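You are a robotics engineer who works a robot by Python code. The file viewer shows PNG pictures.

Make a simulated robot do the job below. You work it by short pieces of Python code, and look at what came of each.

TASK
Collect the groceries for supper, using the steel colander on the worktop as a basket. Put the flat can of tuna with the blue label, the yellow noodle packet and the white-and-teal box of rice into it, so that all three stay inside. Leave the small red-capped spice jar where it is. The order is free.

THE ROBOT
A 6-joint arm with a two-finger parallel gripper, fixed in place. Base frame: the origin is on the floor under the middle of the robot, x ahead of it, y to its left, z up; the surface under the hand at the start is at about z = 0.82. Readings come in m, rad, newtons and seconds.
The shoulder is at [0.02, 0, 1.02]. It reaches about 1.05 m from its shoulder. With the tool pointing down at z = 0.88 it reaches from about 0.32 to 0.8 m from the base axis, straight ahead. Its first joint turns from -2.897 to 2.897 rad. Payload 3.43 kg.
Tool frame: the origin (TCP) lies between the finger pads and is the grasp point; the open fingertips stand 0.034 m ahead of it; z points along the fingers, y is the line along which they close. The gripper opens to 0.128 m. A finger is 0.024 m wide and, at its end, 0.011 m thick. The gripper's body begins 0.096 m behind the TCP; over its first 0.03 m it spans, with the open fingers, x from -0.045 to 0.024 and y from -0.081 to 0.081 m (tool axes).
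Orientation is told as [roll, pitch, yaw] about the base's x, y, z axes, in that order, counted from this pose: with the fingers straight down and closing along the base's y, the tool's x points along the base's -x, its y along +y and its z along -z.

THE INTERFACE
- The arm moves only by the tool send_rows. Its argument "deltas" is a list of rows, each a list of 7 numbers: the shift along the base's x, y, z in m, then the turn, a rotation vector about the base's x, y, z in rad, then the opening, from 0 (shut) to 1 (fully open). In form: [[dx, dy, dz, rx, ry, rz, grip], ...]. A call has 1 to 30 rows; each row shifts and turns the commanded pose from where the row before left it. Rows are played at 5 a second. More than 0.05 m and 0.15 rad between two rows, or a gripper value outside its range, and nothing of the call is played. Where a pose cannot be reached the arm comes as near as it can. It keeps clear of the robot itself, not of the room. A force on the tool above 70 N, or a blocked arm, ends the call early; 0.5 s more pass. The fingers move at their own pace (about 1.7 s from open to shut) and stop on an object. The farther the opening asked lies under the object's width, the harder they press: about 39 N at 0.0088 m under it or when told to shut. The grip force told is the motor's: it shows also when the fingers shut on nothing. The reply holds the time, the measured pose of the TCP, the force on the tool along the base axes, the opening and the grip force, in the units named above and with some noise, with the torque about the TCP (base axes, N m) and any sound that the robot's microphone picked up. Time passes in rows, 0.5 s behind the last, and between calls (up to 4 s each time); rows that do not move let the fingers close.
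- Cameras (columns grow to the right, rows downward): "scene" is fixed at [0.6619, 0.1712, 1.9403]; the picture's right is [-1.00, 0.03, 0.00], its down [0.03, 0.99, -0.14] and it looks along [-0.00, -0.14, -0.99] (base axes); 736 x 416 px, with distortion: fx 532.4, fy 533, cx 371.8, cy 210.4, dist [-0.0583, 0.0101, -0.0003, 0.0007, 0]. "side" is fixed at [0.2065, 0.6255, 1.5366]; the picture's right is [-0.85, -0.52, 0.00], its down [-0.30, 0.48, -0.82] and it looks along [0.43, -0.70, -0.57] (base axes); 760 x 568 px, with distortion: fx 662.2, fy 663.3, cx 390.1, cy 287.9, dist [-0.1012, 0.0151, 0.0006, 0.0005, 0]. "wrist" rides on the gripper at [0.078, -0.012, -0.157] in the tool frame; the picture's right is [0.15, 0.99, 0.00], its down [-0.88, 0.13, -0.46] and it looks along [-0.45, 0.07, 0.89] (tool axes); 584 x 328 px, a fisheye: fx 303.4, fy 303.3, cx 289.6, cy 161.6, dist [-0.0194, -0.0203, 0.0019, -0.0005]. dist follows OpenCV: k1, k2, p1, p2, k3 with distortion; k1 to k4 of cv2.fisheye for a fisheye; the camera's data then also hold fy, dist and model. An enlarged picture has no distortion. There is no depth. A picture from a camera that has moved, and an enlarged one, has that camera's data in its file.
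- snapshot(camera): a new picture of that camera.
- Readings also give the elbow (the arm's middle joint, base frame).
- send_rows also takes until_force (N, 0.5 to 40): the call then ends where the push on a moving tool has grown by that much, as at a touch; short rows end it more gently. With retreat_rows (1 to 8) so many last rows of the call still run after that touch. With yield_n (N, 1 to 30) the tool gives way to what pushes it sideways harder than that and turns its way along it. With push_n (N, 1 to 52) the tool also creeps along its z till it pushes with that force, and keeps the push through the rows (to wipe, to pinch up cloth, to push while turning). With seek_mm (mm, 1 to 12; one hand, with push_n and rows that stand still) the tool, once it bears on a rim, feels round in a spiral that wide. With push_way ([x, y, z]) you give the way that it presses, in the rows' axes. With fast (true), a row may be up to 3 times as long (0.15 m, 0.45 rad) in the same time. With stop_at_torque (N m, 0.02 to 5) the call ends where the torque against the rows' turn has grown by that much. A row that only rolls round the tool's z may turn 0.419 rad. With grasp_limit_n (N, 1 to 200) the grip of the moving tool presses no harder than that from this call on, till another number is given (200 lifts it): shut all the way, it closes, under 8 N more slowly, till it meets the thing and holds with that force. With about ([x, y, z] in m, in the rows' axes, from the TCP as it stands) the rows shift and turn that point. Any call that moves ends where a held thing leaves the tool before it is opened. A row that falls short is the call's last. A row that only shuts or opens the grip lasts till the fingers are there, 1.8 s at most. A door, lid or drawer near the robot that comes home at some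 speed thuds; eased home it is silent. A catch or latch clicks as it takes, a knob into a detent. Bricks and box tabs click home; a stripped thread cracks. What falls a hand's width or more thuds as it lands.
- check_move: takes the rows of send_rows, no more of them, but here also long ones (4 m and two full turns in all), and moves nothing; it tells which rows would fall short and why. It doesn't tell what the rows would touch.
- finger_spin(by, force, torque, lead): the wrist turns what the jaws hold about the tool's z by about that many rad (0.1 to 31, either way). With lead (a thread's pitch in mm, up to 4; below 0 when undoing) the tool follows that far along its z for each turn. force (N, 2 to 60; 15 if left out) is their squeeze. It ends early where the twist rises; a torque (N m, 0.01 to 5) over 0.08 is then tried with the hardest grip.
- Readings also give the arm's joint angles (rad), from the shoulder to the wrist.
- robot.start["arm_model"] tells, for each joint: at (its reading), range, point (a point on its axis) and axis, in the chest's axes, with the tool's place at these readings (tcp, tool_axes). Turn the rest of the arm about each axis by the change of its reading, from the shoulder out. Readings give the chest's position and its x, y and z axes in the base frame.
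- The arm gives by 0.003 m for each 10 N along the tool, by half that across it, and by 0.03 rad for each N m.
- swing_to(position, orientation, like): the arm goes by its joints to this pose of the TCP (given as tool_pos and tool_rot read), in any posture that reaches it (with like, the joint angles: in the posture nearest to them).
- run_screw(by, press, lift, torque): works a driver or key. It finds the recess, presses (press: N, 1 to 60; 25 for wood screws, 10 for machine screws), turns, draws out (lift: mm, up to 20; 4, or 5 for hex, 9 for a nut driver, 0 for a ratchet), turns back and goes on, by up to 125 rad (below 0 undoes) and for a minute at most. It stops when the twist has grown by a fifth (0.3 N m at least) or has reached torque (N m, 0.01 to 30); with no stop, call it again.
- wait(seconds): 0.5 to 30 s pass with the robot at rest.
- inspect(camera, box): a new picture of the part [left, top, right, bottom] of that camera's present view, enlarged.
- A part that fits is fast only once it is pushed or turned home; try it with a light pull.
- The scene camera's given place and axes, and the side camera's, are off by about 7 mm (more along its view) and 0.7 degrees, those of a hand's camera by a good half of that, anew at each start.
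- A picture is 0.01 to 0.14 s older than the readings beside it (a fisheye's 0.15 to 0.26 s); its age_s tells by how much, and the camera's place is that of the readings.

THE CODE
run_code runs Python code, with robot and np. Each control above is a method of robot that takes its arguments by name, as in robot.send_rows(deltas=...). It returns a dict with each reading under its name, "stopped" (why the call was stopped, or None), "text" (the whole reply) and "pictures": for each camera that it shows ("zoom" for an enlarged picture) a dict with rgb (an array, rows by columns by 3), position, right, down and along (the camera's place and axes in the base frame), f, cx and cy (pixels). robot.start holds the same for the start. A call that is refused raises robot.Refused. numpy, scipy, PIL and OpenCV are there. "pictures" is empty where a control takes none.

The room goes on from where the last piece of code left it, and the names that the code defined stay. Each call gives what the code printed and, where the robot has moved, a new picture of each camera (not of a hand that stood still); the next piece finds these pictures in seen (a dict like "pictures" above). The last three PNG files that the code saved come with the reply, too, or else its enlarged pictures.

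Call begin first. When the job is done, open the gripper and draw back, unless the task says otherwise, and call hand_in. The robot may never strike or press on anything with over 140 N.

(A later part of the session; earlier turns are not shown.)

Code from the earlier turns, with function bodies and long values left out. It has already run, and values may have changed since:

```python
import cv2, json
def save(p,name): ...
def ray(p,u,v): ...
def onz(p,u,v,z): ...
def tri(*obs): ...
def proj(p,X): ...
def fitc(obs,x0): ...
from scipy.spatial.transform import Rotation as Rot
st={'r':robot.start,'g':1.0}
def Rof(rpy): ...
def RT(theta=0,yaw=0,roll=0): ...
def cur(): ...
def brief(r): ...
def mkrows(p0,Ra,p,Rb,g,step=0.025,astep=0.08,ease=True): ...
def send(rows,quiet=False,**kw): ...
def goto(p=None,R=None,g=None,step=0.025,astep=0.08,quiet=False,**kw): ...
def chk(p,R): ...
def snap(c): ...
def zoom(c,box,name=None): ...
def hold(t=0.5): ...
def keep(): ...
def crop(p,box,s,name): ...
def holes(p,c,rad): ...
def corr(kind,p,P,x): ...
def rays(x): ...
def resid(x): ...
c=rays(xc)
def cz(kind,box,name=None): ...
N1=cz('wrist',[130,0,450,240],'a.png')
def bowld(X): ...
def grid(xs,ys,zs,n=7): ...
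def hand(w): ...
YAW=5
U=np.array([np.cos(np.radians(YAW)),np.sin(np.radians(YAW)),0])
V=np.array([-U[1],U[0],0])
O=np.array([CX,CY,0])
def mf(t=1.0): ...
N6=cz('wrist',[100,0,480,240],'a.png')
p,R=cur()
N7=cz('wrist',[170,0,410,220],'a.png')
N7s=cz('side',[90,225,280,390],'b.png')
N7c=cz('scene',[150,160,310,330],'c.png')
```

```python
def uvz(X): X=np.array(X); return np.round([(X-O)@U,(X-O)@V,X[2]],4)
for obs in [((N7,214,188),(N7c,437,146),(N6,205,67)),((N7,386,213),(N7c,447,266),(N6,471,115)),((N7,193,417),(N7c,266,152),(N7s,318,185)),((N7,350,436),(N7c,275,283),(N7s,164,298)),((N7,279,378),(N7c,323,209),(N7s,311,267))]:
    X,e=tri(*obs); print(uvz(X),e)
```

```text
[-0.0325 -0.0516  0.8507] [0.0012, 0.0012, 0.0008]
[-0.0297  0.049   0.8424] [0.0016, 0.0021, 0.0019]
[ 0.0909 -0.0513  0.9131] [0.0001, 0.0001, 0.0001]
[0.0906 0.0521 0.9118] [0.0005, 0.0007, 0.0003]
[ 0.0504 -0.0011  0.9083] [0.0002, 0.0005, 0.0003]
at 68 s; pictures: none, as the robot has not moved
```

```python
THB=60
BY=5.2
Ub=np.array([np.cos(np.radians(BY)),np.sin(np.radians(BY)),0])
bbase=np.array([0.681,0.176,0.816])
Rb=RT(THB,BY); Tb=bbase+[0,0,0.108]-0.005*Ub
print(chk(Tb,Rb), chk(Tb-0.09*Rb[:,2],Rb), chk(Tb+[0,0,0.15],Rb))
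bloc=grid((-.0225,.0225),(-.055,.055),(0,.155),5)
Rz=Rot.from_euler('z',BY,degrees=True).as_matrix()
bpts=(bbase+bloc@Rz.T-Tb)@Rb
fb=(bbase+0.0225*Ub-Tb)@Rb   # far bottom edge, tool frame
def wr(p,R): 
    w=p-0.251*R[:,2]; return np.hypot(np.hypot(w[0],w[1])-0.02,w[2]-1.02)
def seat(tilt,u,gap=0.002):
    R=RT(THB-tilt,YAW)
    for z in np.arange(0.93,0.83,-0.0005):
        p=O+u*U+[0,0,z]-R@fb
        if bowld(p+bpts@R.T).min()<gap: break
    return p,R,z
for tilt,u in [(30,-.035),(28,-.033),(25,-.033),(25,-.025),(22,-.02),(18,-.012),(14,-.004),(10,.004),(5,.014),(0,.0225)]:
    p,R,z=seat(tilt,u); print(tilt,u,round(z,4),uvz(p),round(wr(p,R),3),{k:round(bowld(p+v@R.T).min(),3) for k,v in hand(0.125).items()})
goto([0.58,0.08,1.10],RT(45,BY),g=1.0,quiet=True)
goto(Tb-0.10*Rb[:,2]+[0,0,0.03],Rb,quiet=True)
goto(Tb-0.085*Rb[:,2],Rb,step=0.015)
B1=cz('wrist',[130,0,450,240],'a.png')
B1s=cz('side',[200,280,480,520],'b.png')
print(proj(B1,bbase+np.array([[-.0225,-.055,0],[-.0225,.055,0],[-.0225,-.055,.15],[-.0225,.055,.15]])@Rz.T).round())
```

```text
would fall short: row 5 (row 5: the arm can't take that pose from this posture; short by 0.034 m and 0.087 rad; another posture of the arm reaches the last pose) every row is in reach every row is in reach
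30 -0.035 0.8595 [-0.0048  0.      0.9668] 0.797 {'fing': np.float64(0.034), 'body': np.float64(0.095), 'cam': np.float64(0.114)}
28 -0.033 0.859 [-0.0066  0.      0.9673] 0.787 {'fing': np.float64(0.034), 'body': np.float64(0.093), 'cam': np.float64(0.111)}
25 -0.033 0.8625 [-0.0123  0.      0.972 ] 0.77 {'fing': np.float64(0.037), 'body': np.float64(0.094), 'cam': np.float64(0.112)}
25 -0.025 0.8535 [-0.0043 -0.      0.963 ] 0.776 {'fing': np.float64(0.033), 'body': np.float64(0.085), 'cam': np.float64(0.1)}
22 -0.02 0.8515 [-0.005   0.      0.9619] 0.763 {'fing': np.float64(0.033), 'body': np.float64(0.08), 'cam': np.float64(0.094)}
18 -0.012 0.8485 [-0.0048  0.      0.9597] 0.748 {'fing': np.float64(0.033), 'body': np.float64(0.072), 'cam': np.float64(0.085)}
14 -0.004 0.8465 [-0.0046  0.      0.9579] 0.733 {'fing': np.float64(0.032), 'body': np.float64(0.064), 'cam': np.float64(0.077)}
10 0.004 0.845 [-0.0043 -0.      0.9561] 0.72 {'fing': np.float64(0.031), 'body': np.float64(0.057), 'cam': np.float64(0.07)}
5 0.014 0.8435 [-0.004  -0.      0.9535] 0.705 {'fing': np.float64(0.03), 'body': np.float64(0.046), 'cam': np.float64(0.061)}
0 0.0225 0.8455 [-0.005   0.      0.9535] 0.69 {'fing': np.float64(0.029), 'body': np.float64(0.038), 'cam': np.float64(0.056)}
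{'t': 74.3, 'tool_pos': [0.6023, 0.1686, 0.9679], 'tool_rot': [0.005, -1.053, 0.085], 'ft_force': [-0.4, 0.4, 0.7], 'wrist_torque': [-0.01, 0.03, -0.01], 'gripper_width': 0.1278, 'finger_force': 0.1, 'stopped': None}
   ["joints allow a turn about the tool's z of: [0.175, -5.76]"]
[[224.  76.]
 [422. 112.]
 [184. 353.]
 [391. 380.]]
at 75 s; pictures: scene, wrist, side, a.png, b.png
```

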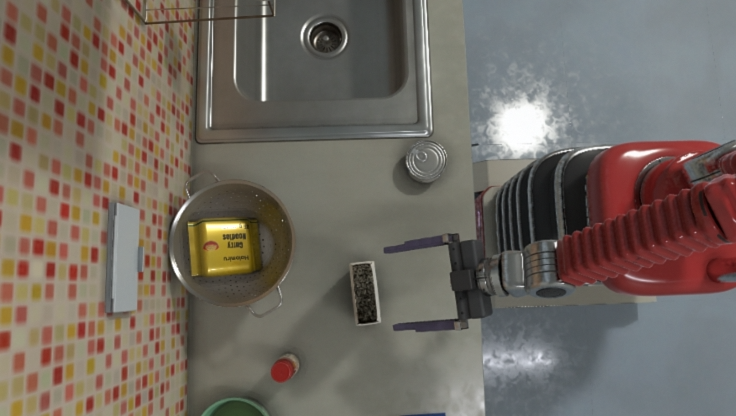

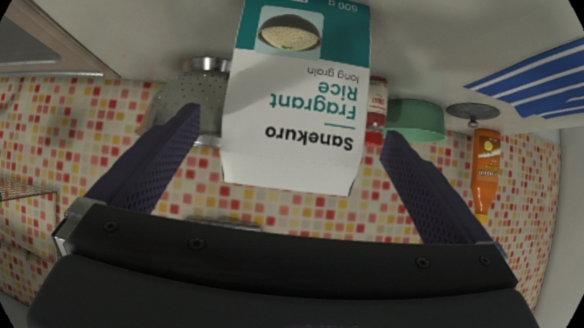

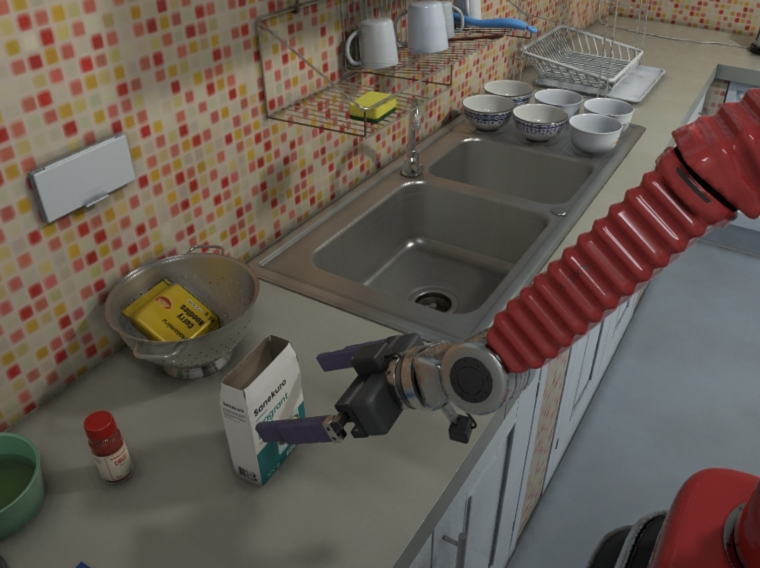

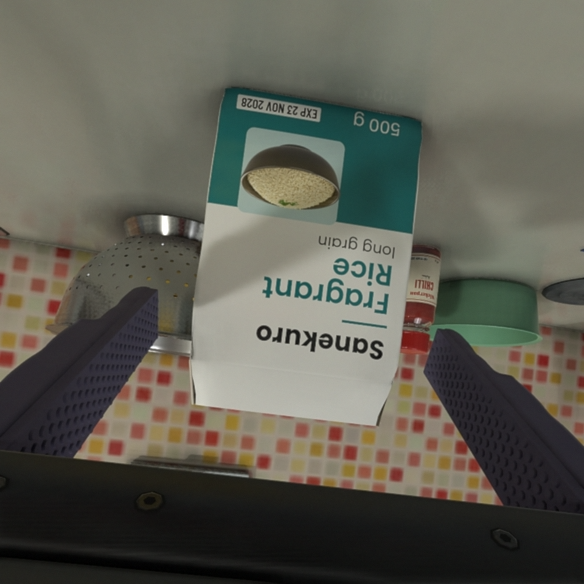

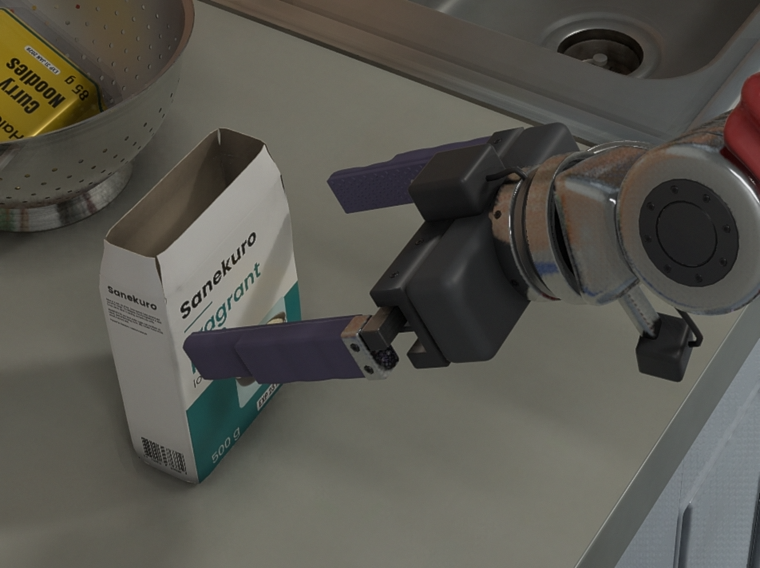

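```python
print(st['r']['joint angles'],st['r']['elbow'])
def chkpath(path):
    p0,Ra=cur(); rows=[]; idx=[]
    for p,R in path:
        dp=np.array(p)-p0; rv=Rot.from_matrix(R@Ra.T).as_rotvec()
        rows.append([*map(float,dp),*map(float,rv),float(st['g'])]); p0,Ra=np.array(p),R
    return robot.check_move(deltas=rows)['text']
print(chkpath([(Tb,Rb)]))
print(chkpath([(Tb,Rb),(Tb+[0,0,0.16],Rb),(O-0.1*U+[0,0,1.085],Rb),(O-0.02*U+[0,0,1.07],RT(48,YAW)),seat(28,-.033)[:2],seat(0,.0225)[:2]]))
print(robot.start['arm_model'])
```

```text
[-0.387, 0.23, 0.0, 2.297, -2.569, 0.487, 2.777] [0.1402, 0.0488, 1.3977]
every row is in reach
every row is in reach
{'at': [0.08796, 0.01396, 0.0, 1.47428, -0.00017, 1.65283, -0.08849], 'range': [[-2.86234, 2.86234], [-1.46608, 2.05949], [0.0, 0.0], [0.03491, 2.56563], [-2.86234, 2.86234], [-2.00713, 2.00713], [-3.00197, 3.00197]], 'point': [[0.0198, 0.0, -0.1735], [0.0198, 0.0, 0.0015], [0.0214, -0.0002, 0.121], [0.0651, -0.004, 0.3993], [0.1894, -0.015, 0.4498], [0.4605, -0.0389, 0.4724], [0.4605, -0.0389, 0.4024]], 'axis': [[0.0002, 0.0, -1.0], [0.0878, 0.9961, 0.0], [0.0, 0.0, 0.0], [0.0878, 0.9961, 0.0], [0.9927, -0.0875, 0.0827], [0.0879, 0.9961, -0.0002], [0.0007, -0.0003, -1.0]], 'slides': [False, False, False, False, False, False, False], 'tcp': [0.4606, -0.039, 0.2214], 'tool_axes': [[-1.0, -0.0005, -0.0007], [-0.0005, 1.0, -0.0003], [0.0007, -0.0003, -1.0]]}
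at 75 s; pictures: scene, wrist, side
```

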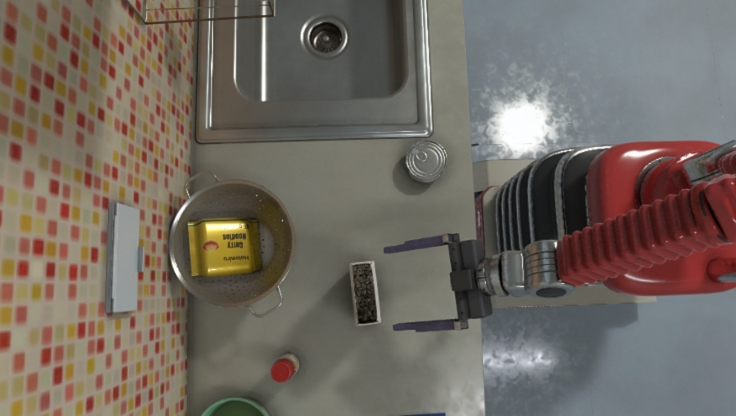

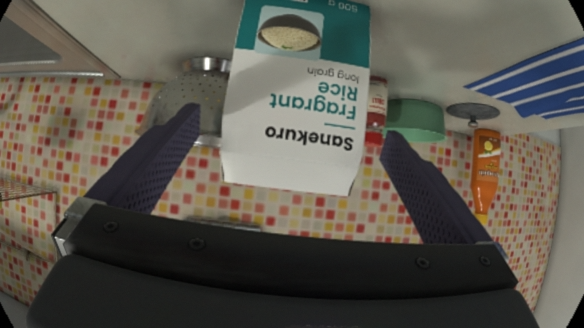

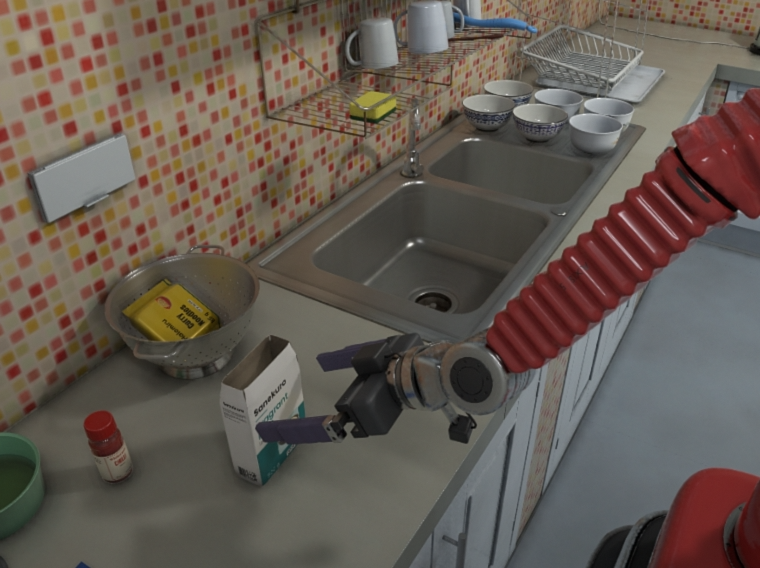

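```python
Vb=np.array([-Ub[1],Ub[0],0])
def bl(X): return np.round([(X-bbase)@Ub,(X-bbase)@Vb,X[2]],4)
for obs in [((B1,225,87),(c['B'],356,335),(N1,430,290)),((B1,421,119),(c['B'],226,492),(N1,451,108)),((B1,196,404),(c['B'],309,65),(c['A'],291,171)),((B1,377,426),(c['B'],172,207),(c['A'],310,354)),((B1,209,204),(c['B'],352,237)),((B1,415,237),(c['B'],210,400))]:
    X,e=tri(*obs); print(bl(X),e)
for q in [(191,360),(398,372),(201,260),(410,280),(218,120),(420,150)]:
    o,d=ray(B1,*q); t=(-0.0225-(o-bbase)@Ub)/(d@Ub); print(q,bl(o+t*d))
THB=56; Rb=RT(THB,BY); Tb=bbase+[0,0,0.097]-0.005*Ub
bpts=(bbase+bloc@Rz.T-Tb)@Rb; fb=(bbase+0.0225*Ub-Tb)@Rb
for tilt,u in [(28,-.033),(26,-.033),(25,-.025),(22,-.02),(10,.004),(0,.0225)]:
    p,R,z=seat(tilt,u); print(tilt,u,round(z,4),uvz(p),round(wr(p,R),3),{k:round(bowld(p+v@R.T).min(),3) for k,v in hand(0.125).items()})
```

```text
[-0.0224 -0.0538  0.8194] [0.0022, 0.0024, 0.0019]
[-0.0229  0.0549  0.8201] [0.0004, 0.0006, 0.0008]
[-0.0177 -0.0476  0.9915] [0.0015, 0.0005, 0.0017]
[-0.0172  0.0514  0.9909] [0.0009, 0.0006, 0.0011]
[-0.0279 -0.0517  0.8881] [0.0008, 0.0008]
[-0.0259  0.0585  0.8874] [0.0005, 0.0005]
(191, 360) [-0.0225 -0.0511  0.9694]
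(398, 372) [-0.0225  0.0585  0.9611]
(201, 260) [-0.0225 -0.0532  0.9167]
(410, 280) [-0.0225  0.0592  0.9104]
(218, 120) [-0.0225 -0.0546  0.8407]
(420, 150) [-0.0225  0.0563  0.8377]
28 -0.033 0.859 [-0.0117 -0.      0.9576] 0.796 {'fing': np.float64(0.033), 'body': np.float64(0.088), 'cam': np.float64(0.112)}
26 -0.033 0.8615 [-0.0152 -0.      0.9607] 0.785 {'fing': np.float64(0.034), 'body': np.float64(0.089), 'cam': np.float64(0.113)}
25 -0.025 0.8535 [-0.0089 -0.      0.953 ] 0.786 {'fing': np.float64(0.031), 'body': np.float64(0.08), 'cam': np.float64(0.101)}
22 -0.02 0.8515 [-0.0092 -0.      0.9517] 0.773 {'fing': np.float64(0.03), 'body': np.float64(0.075), 'cam': np.float64(0.095)}
10 0.004 0.845 [-0.0062 -0.      0.9453] 0.73 {'fing': np.float64(0.028), 'body': np.float64(0.052), 'cam': np.float64(0.07)}
0 0.0225 0.8455 [-0.005   0.      0.9425] 0.7 {'fing': np.float64(0.024), 'body': np.float64(0.033), 'cam': np.float64(0.054)}
at 75 s; pictures: none, as the robot has not moved
```

```python
bbase=np.array([0.681,0.176,0.818])+0.002*Vb
Tb=bbase+[0,0,0.097]-0.005*Ub
goto(Tb-0.07*Rb[:,2],Rb,step=0.01,astep=0.03,quiet=True)
goto(Tb-0.055*Rb[:,2],Rb,step=0.006)
B2=cz('wrist',[130,0,450,240],'a.png')
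r=goto(Tb,Rb,step=0.005,until_force=3)
B3=cz('wrist',[130,0,450,240],'b.png')
B3s=cz('side',[200,300,420,500],'c.png'); print(st['r']['joint angles'])
```

```text
{'t': 77.5, 'tool_pos': [0.6304, 0.1743, 0.9471], 'tool_rot': [-0.005, -0.976, 0.091], 'ft_force': [0.1, -0.2, 0.5], 'wrist_torque': [-0.01, 0.0, 0.02], 'gripper_width': 0.1278, 'finger_force': 0.0, 'stopped': None}
   ["joints allow a turn about the tool's z of: [0.349, -5.76]"]
{'t': 81.2, 'tool_pos': [0.6761, 0.1786, 0.9137], 'tool_rot': [-0.005, -0.976, 0.091], 'ft_force': [0.1, 0.3, -0.2], 'wrist_torque': [0.0, 0.01, 0.01], 'gripper_width': 0.1278, 'finger_force': 0.2, 'stopped': None}
   ["joints allow a turn about the tool's z of: [0.175, -5.76]"]
[-0.344, 0.456, 0.0, 2.066, -2.566, 0.401, 2.747]
at 82 s; pictures: scene, wrist, side, a.png, b.png, c.png
```

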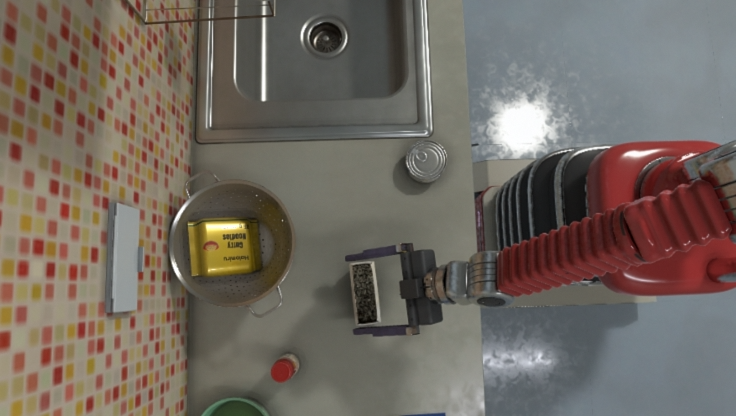

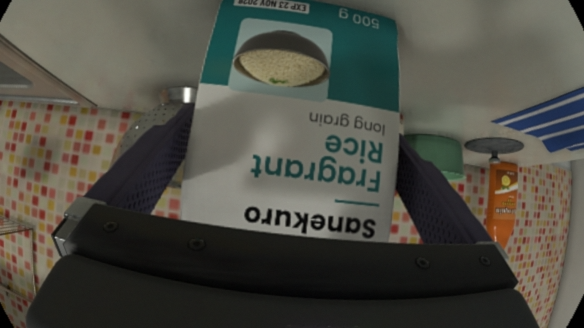

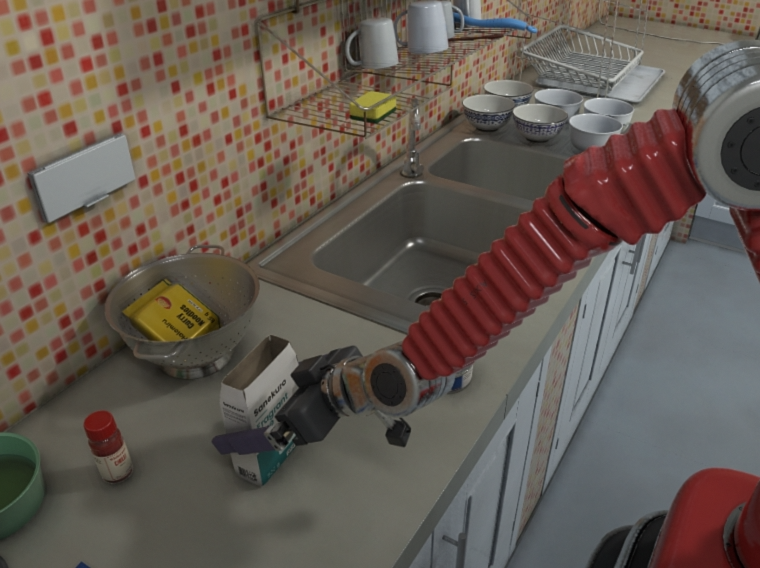

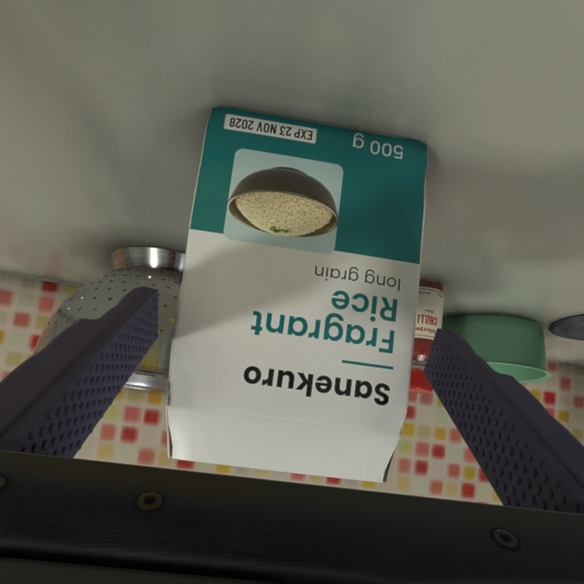

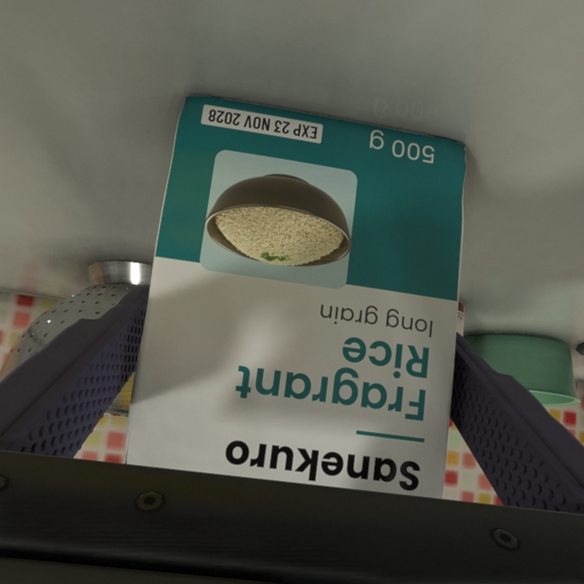

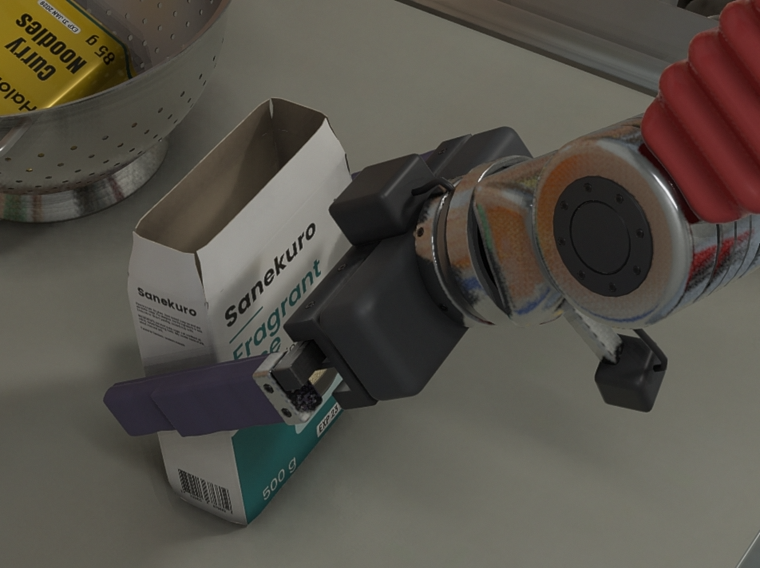

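```python
f0=mf(); print(f0)
r=send([[0,0,0,0,0,0,0.0]],grasp_limit_n=16)
r=hold(1.0); brief(r)
Pb=cur()
goto(Pb[0]+[0,0,0.025],step=0.006)
print(mf(2)); brief(st['r'])
B4=cz('wrist',[130,0,450,240],'a.png')
B4s=cz('side',[200,300,420,500],'b.png')
```

```text
[-0.03 -0.05 -0.14]
{'t': 84.2, 'tool_pos': [0.6755, 0.1781, 0.9145], 'tool_rot': [0.003, -0.981, 0.091], 'ft_force': [0.4, 1.8, 2.0], 'wrist_torque': [0.05, -0.08, -0.05], 'gripper_width': 0.1129, 'finger_force': 13.9, 'stopped': None}
   ['mean force: [-0.29, -0.11, 0.65]', "joints allow a turn about the tool's z of: [0.175, -5.76]"]
{'t': 85.4, 'tool_pos': [0.6754, 0.178, 0.9145], 'tool_rot': [0.003, -0.981, 0.091], 'ft_force': [-0.9, -0.3, 1.7], 'wrist_torque': [-0.07, -0.01, 0.0], 'gripper_width': 0.1131, 'finger_force': 14.9, 'stopped': None}
   ['mean force: [-0.56, 0.31, 2.66]']
{'t': 87.5, 'tool_pos': [0.6753, 0.1774, 0.9382], 'tool_rot': [0.003, -0.981, 0.091], 'ft_force': [-1.1, 0.0, -0.6], 'wrist_torque': [-0.12, -0.03, 0.0], 'gripper_width': 0.113, 'finger_force': 14.3, 'stopped': None}
   ["joints allow a turn about the tool's z of: [0.349, -5.585]"]
[-0.76  0.39 -0.23]
{'t': 89.5, 'tool_pos': [0.6755, 0.1775, 0.9382], 'tool_rot': [0.004, -0.979, 0.091], 'ft_force': [-0.5, 0.1, 0.8], 'wrist_torque': [0.01, 0.02, 0.01], 'gripper_width': 0.1131, 'finger_force': 14.6, 'stopped': None}
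   ['mean force: [-0.76, 0.39, -0.23]']
at 90 s; pictures: scene, wrist, side, a.png, b.png
```

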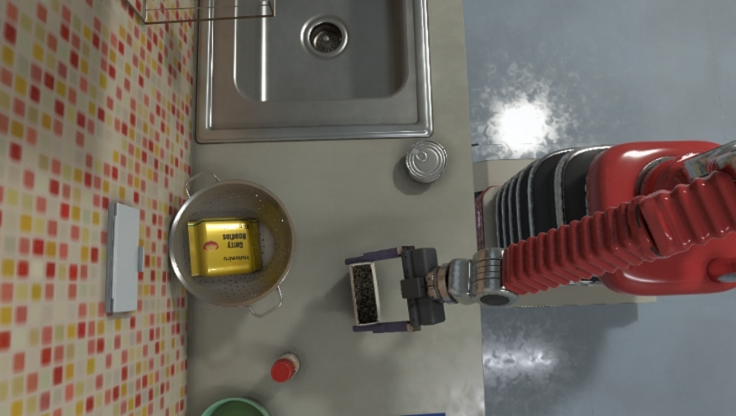

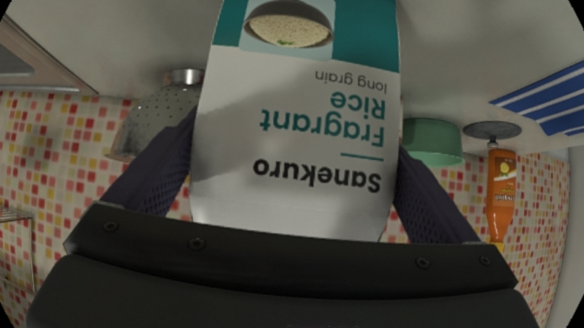

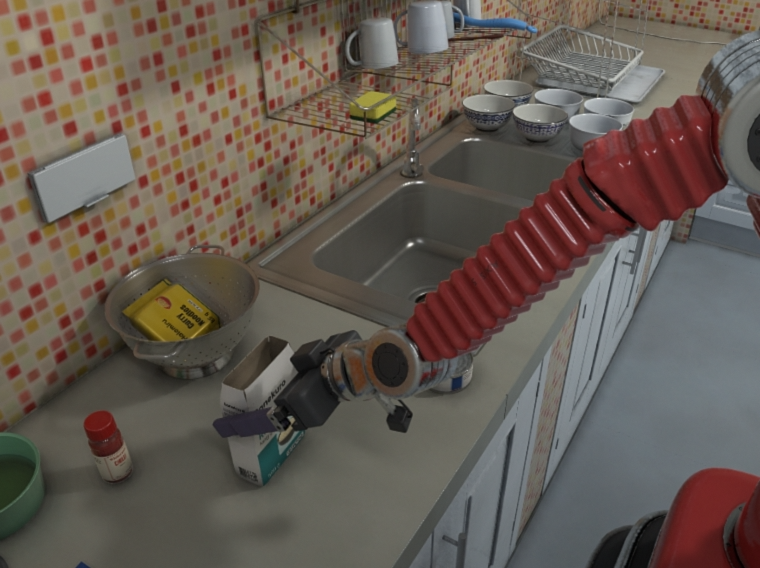

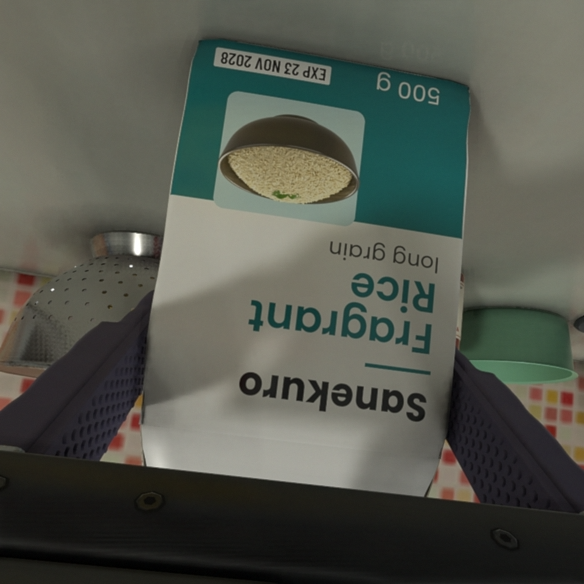

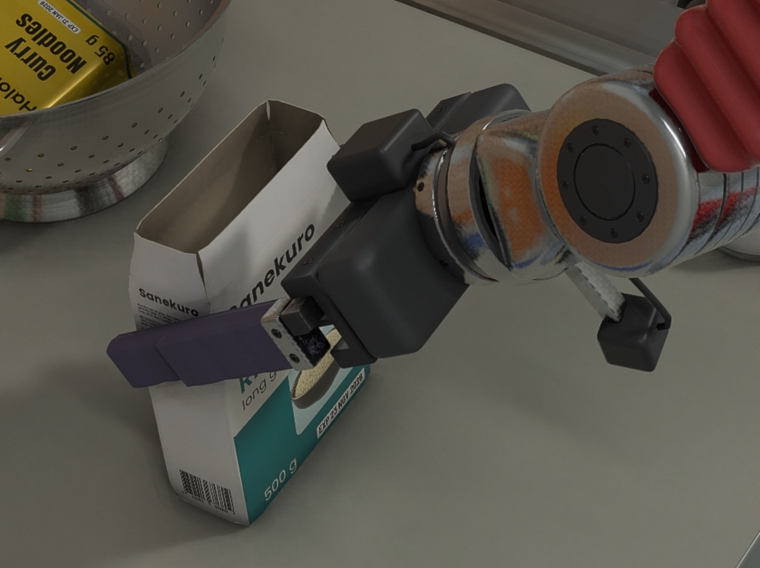

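```python
B4c=cz('scene',[330,235,430,345],'a.png')
for i in range(4):
    r=send([[0,0,-0.003,0,0,0,0]],quiet=True); print(r['tool_pos'],r['ft_force'],r['gripper_width'],r['finger_force']); print('   ',mf(0.5))
B5=cz('wrist',[130,0,450,240],'b.png')
```

```text
[0.6753, 0.1775, 0.9382] [-0.3, -0.7, 7.0] 0.1131 15.2
    [0.26 0.27 5.69]
[0.6751, 0.1774, 0.9382] [0.5, 0.2, 12.1] 0.1133 15.1
    [-0.27  0.26 11.67]
[0.6751, 0.1774, 0.9379] [-3.4, 3.4, 17.3] 0.1132 14.6
    [-2.25  2.11 16.3 ]
[0.6751, 0.1787, 0.936] [-4.3, -1.3, 19.8] 0.1129 14.9
    [-3.52 -0.14 18.11]
at 95 s; pictures: scene, wrist, side, a.png, b.png
```

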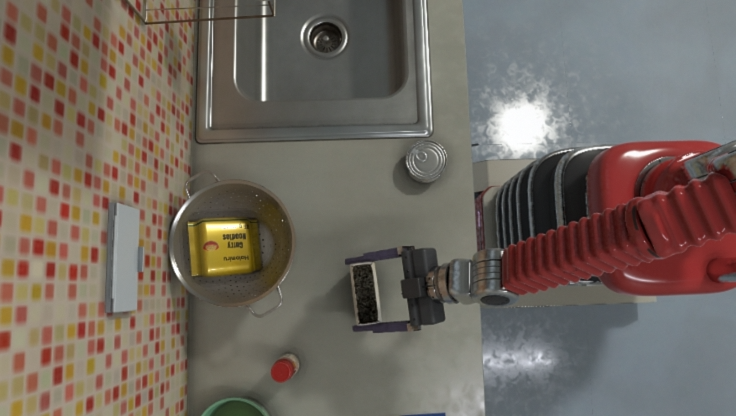

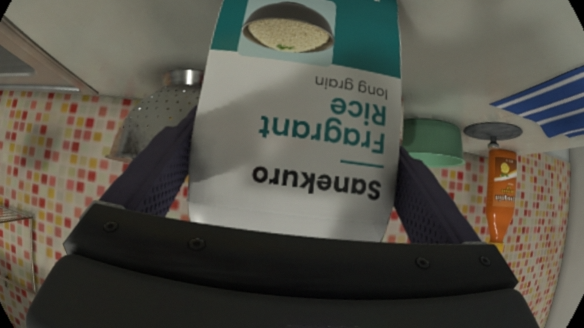

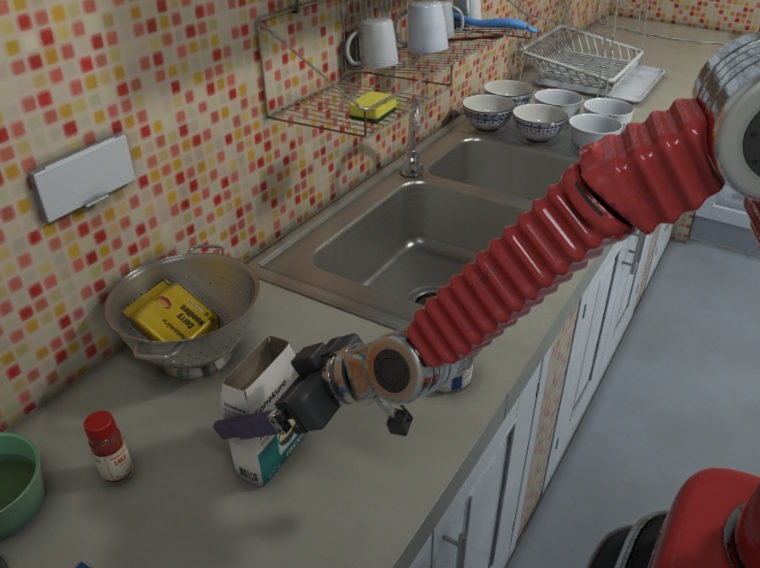

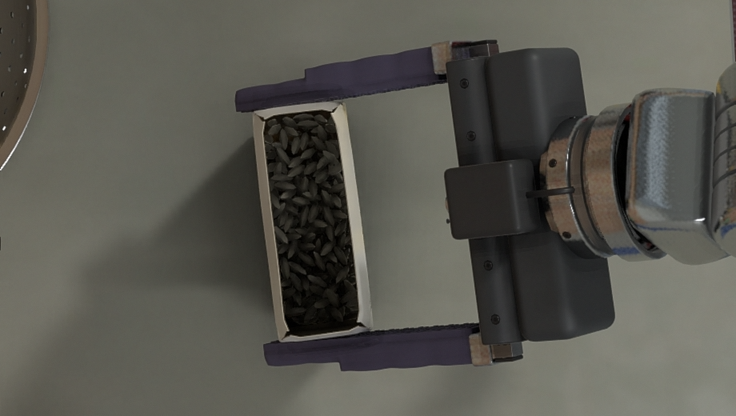

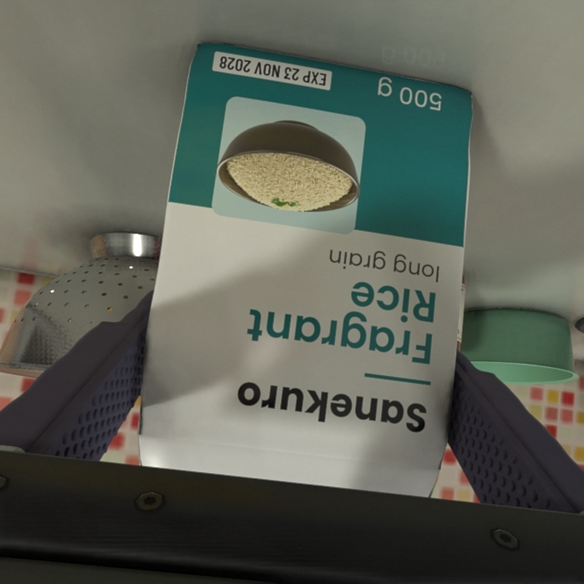

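```python
def feat(p,box):  # grey patch for tracking
    return cv2.cvtColor(p['rgb'],cv2.COLOR_RGB2GRAY)[box[1]:box[3],box[0]:box[2]]
ref=feat(B4s,(170,455,245,530))
def track():
    p=zoom('side',[200,300,420,500]); g=cv2.cvtColor(p['rgb'],cv2.COLOR_RGB2GRAY)
    m=cv2.matchTemplate(g,ref,cv2.TM_CCOEFF_NORMED); _,s,_,l=cv2.minMaxLoc(m); return (l[0]-170,l[1]-455,round(s,2))
for i in range(8):
    r=send([[0,0,0.003,0,0,0,0]],quiet=True); print(r['tool_pos'],r['ft_force'],r['gripper_width'],r['finger_force'],mf(0.5),track())
B5=cz('wrist',[130,0,450,240],'a.png'); zoom('side',[200,300,420,500],'b.png');
```

```text
[0.675, 0.1782, 0.9347] [-1.2, 3.2, 9.6] 0.1134 15.3 [-1.29  1.93 10.1 ] (2, 0, 0.97)
[0.6751, 0.1781, 0.9348] [0.6, -0.6, 2.9] 0.1134 15.0 [ 0.21 -0.77  3.29] (2, 0, 0.96)
[0.6747, 0.1782, 0.9348] [0.9, 0.2, -0.7] 0.1134 14.4 [ 1.03 -0.19 -1.54] (3, 2, 0.97)
[0.6757, 0.1792, 0.9365] [-0.5, -0.1, -3.0] 0.1134 15.2 [-0.21 -0.27 -3.51] (2, -3, 0.96)
[0.6765, 0.1774, 0.9409] [0.2, -0.4, -3.4] 0.1134 15.3 [-0.23  0.05 -3.03] (2, -6, 0.93)
[0.6758, 0.1795, 0.9432] [-0.2, -0.1, -3.4] 0.1134 14.6 [-0.02 -0.06 -3.34] (2, -8, 0.9)
[0.676, 0.178, 0.9473] [-0.7, -0.1, -2.9] 0.1134 14.2 [ 0.17  0.48 -3.28] (0, -14, 0.9)
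[0.6747, 0.1795, 0.9507] [0.1, -0.6, -3.1] 0.1134 14.5 [ 0.16  0.38 -3.37] (-1, -17, 0.86)
at 103 s; pictures: scene, wrist, side, a.png, b.png
```

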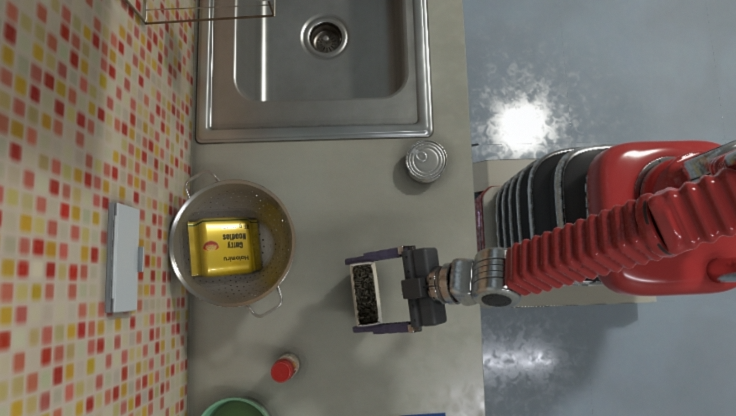

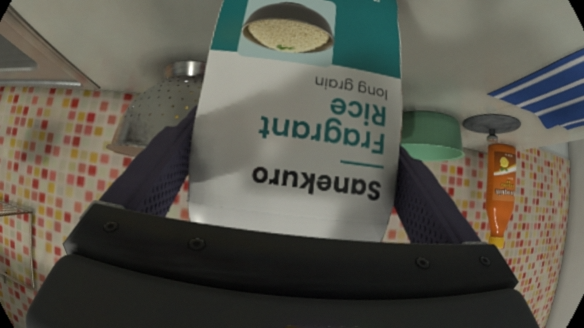

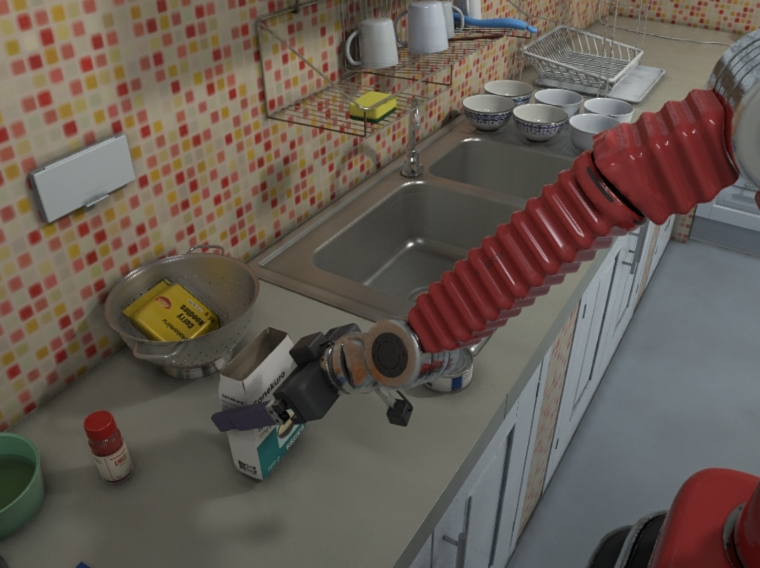

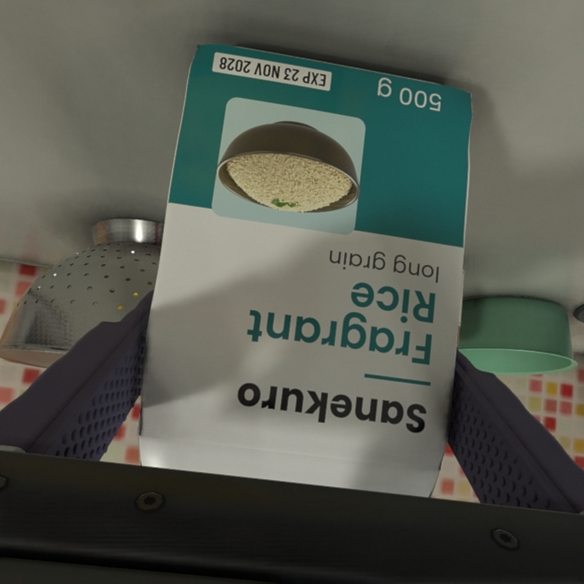

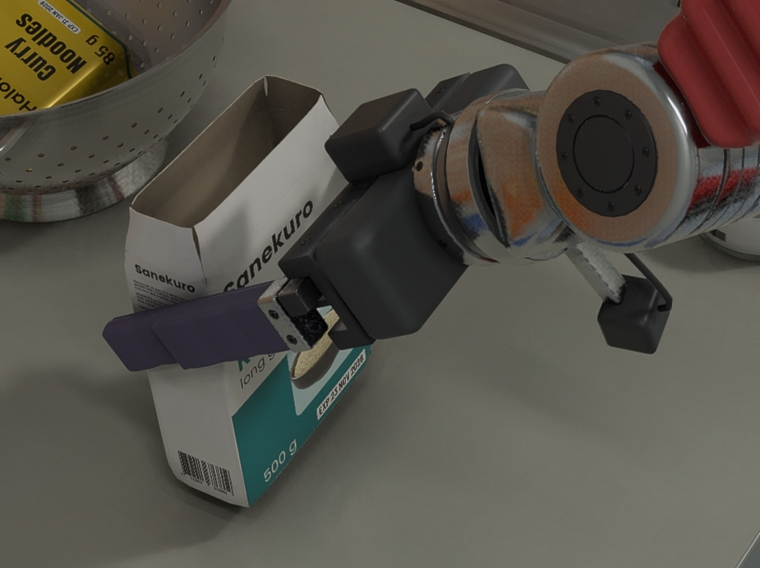

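```python
p,R=cur()
goto([p[0],p[1],0.9375],step=0.004,quiet=True); print(mf(0.5),st['r']['tool_pos'])
for i in range(4):
    f=mf(0.5)
    if f[2]>-1.0: break
    send([[0,0,-0.0012,0,0,0,0]],quiet=True)
print(f,st['r']['tool_pos'])
send([[0,0,0,0,0,0,1.0]]); print(mf(0.5))
p,R=cur()
goto([0.6755,0.178,0.914],Rb,step=0.005,until_force=3)
B6=cz('wrist',[130,0,450,240],'a.png')
send([[0,0,0,0,0,0,0.0]],grasp_limit_n=24); print(mf(1.0)); brief(st['r'])
Pb=cur()
B7=cz('wrist',[130,0,450,240],'b.png')
for i in range(6):
    r=send([[0,0,0.003,0,0,0,0]],quiet=True); print(r['tool_pos'],r['ft_force'],r['gripper_width'],r['finger_force'],mf(0.5),track())
B8=cz('wrist',[130,0,450,240],'c.png')
```

```text
[-0.34 -0.19 -3.66] [0.6759, 0.1781, 0.9368]
[-0.18  0.05  0.37] [0.6751, 0.178, 0.9341]
{'t': 109.4, 'tool_pos': [0.676, 0.1783, 0.9332], 'tool_rot': [-0.001, -0.991, 0.092], 'ft_force': [-0.4, -0.3, -0.6], 'wrist_torque': [0.02, 0.0, 0.01], 'gripper_width': 0.128, 'finger_force': 0.1, 'stopped': None}
   ['mean force: [-0.34, -0.04, -0.19]', "joints allow a turn about the tool's z of: [0.349, -5.76]"]
[ 0.39  0.34 -0.16]
{'t': 111.4, 'tool_pos': [0.6738, 0.1774, 0.915], 'tool_rot': [0.005, -0.97, 0.087], 'ft_force': [-0.3, -0.4, -0.2], 'wrist_torque': [0.03, 0.05, -0.01], 'gripper_width': 0.128, 'finger_force': 0.0, 'stopped': None}
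   ["joints allow a turn about the tool's z of: [0.175, -5.76]"]
{'t': 113.3, 'tool_pos': [0.6738, 0.1775, 0.9145], 'tool_rot': [0.004, -0.969, 0.088], 'ft_force': [-1.7, -0.1, 0.2], 'wrist_torque': [-0.08, 0.03, -0.09], 'gripper_width': 0.1127, 'finger_force': 23.6, 'stopped': None}
   ['mean force: [-0.36, 0.29, 0.21]', "joints allow a turn about the tool's z of: [0.175, -5.76]"]
[-0.92  0.11 -0.08]
{'t': 114.4, 'tool_pos': [0.6739, 0.1775, 0.9145], 'tool_rot': [0.005, -0.968, 0.09], 'ft_force': [-0.3, 0.3, -0.9], 'wrist_torque': [0.04, -0.01, 0.0], 'gripper_width': 0.1127, 'finger_force': 23.0, 'stopped': None}
   ['mean force: [-0.92, 0.11, -0.08]']
[0.6761, 0.177, 0.9163] [-0.7, -0.4, -1.6] 0.1127 22.9 [ 0.21 -0.01 -2.35] (3, -3, 0.97)
[0.6759, 0.1775, 0.9194] [0.1, -0.4, -3.6] 0.1127 23.0 [ 0.48  0.17 -3.27] (2, -7, 0.93)
[0.6758, 0.1782, 0.9237] [0.0, 0.1, -3.6] 0.1127 22.5 [ 0.13  0.   -3.08] (0, -12, 0.92)
[0.6753, 0.1791, 0.9268] [0.7, 0.5, -4.0] 0.1127 22.8 [ 0.09 -0.05 -3.51] (-1, -14, 0.88)
[0.676, 0.1783, 0.9291] [-0.3, 0.1, -3.8] 0.1127 23.0 [ 0.13 -0.01 -3.46] (-2, -20, 0.85)
[0.6754, 0.1772, 0.9327] [0.6, -0.5, -3.2] 0.1127 22.6 [ 0.13 -0.44 -3.43] (-3, -24, 0.87)
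at 122 s; pictures: scene, wrist, side, a.png, b.png, c.png
```

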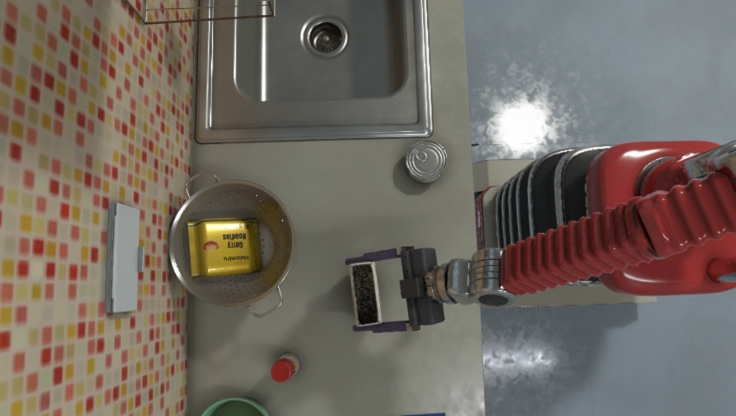

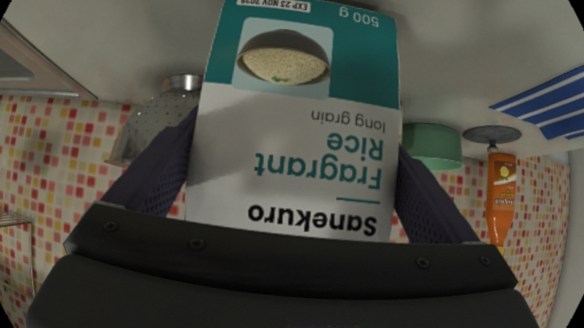

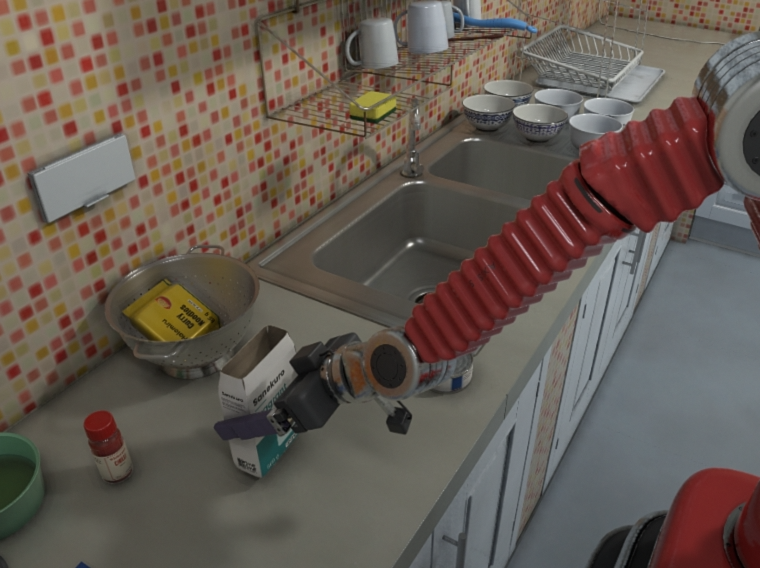

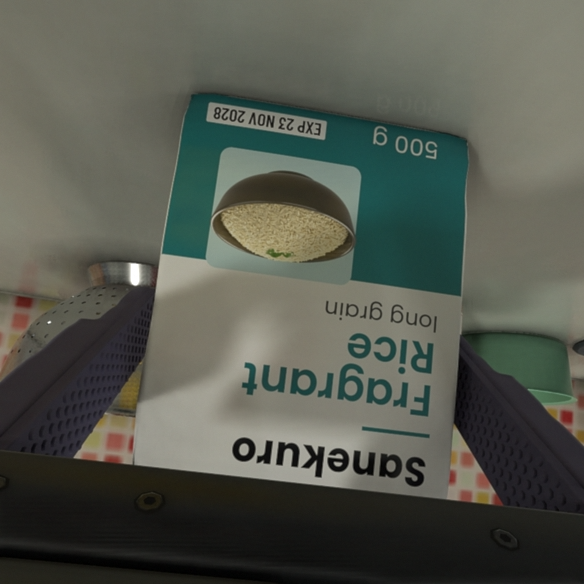

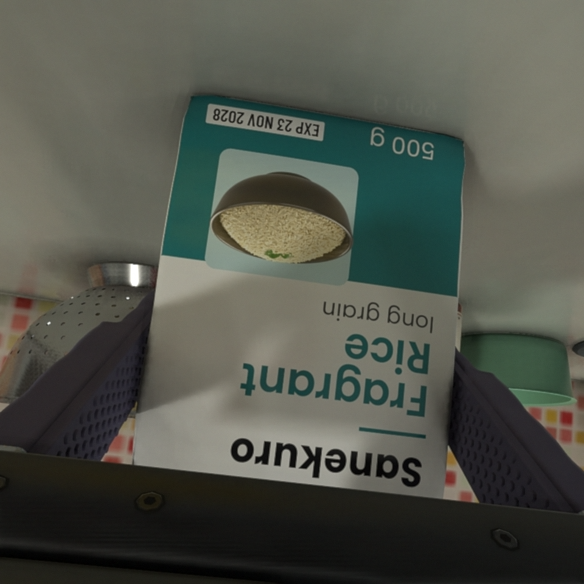

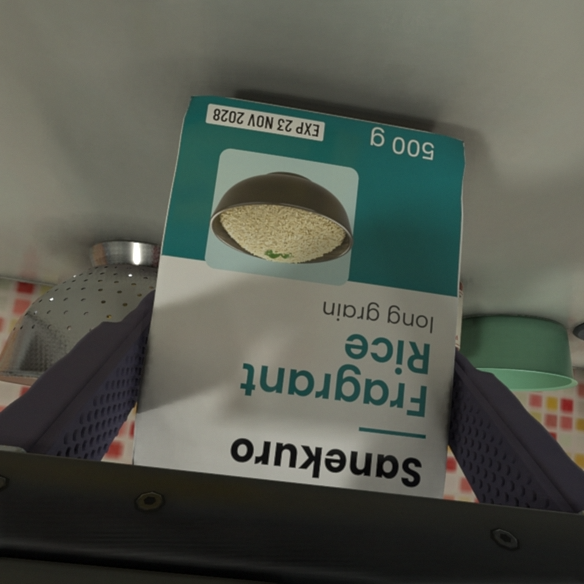

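```python
wref=feat(B7,(205,100,365,290))
def wtrack(name=None):
    p=zoom('wrist',[130,0,450,240],name); g=cv2.cvtColor(p['rgb'],cv2.COLOR_RGB2GRAY)
    m=cv2.matchTemplate(g,wref,cv2.TM_CCOEFF_NORMED); _,s,_,l=cv2.minMaxLoc(m); return (l[0]-205,l[1]-100,round(s,2))
bpts=(bbase+bloc@Rz.T-Pb[0])@Pb[1]; fb=(bbase+0.0225*Ub-Pb[0])@Pb[1]
THB=np.degrees(0.968)
goto([0.685,0.178,0.945],RT(THB,BY),step=0.006,quiet=True); print(mf(0.5),wtrack())
goto([0.70,0.178,0.945],RT(THB-25,BY),astep=0.05,quiet=True); print(mf(1.0),wtrack(),st['r']['joint angles'])
zoom('scene',[310,235,430,345],'a.png')
goto([0.70,0.178,0.95],RT(THB-10,BY),astep=0.05,quiet=True); f=mf(1.0); w=wtrack('b.png'); print(f,w,st['r']['joint angles'])
```

```text
[ 0.    0.19 -3.33] (0, 0, 0.96)
[ 0.17  0.07 -3.31] (0, 0, 0.94) [-0.29, 0.485, 0.0, 1.676, -0.22, 0.464, 0.365]
[-0.22 -0.17 -3.36] (0, 0, 0.94) [-0.311, 0.426, 0.0, 1.871, -1.152, 0.171, 1.304]
at 131 s; pictures: scene, wrist, side, a.png, b.png
```

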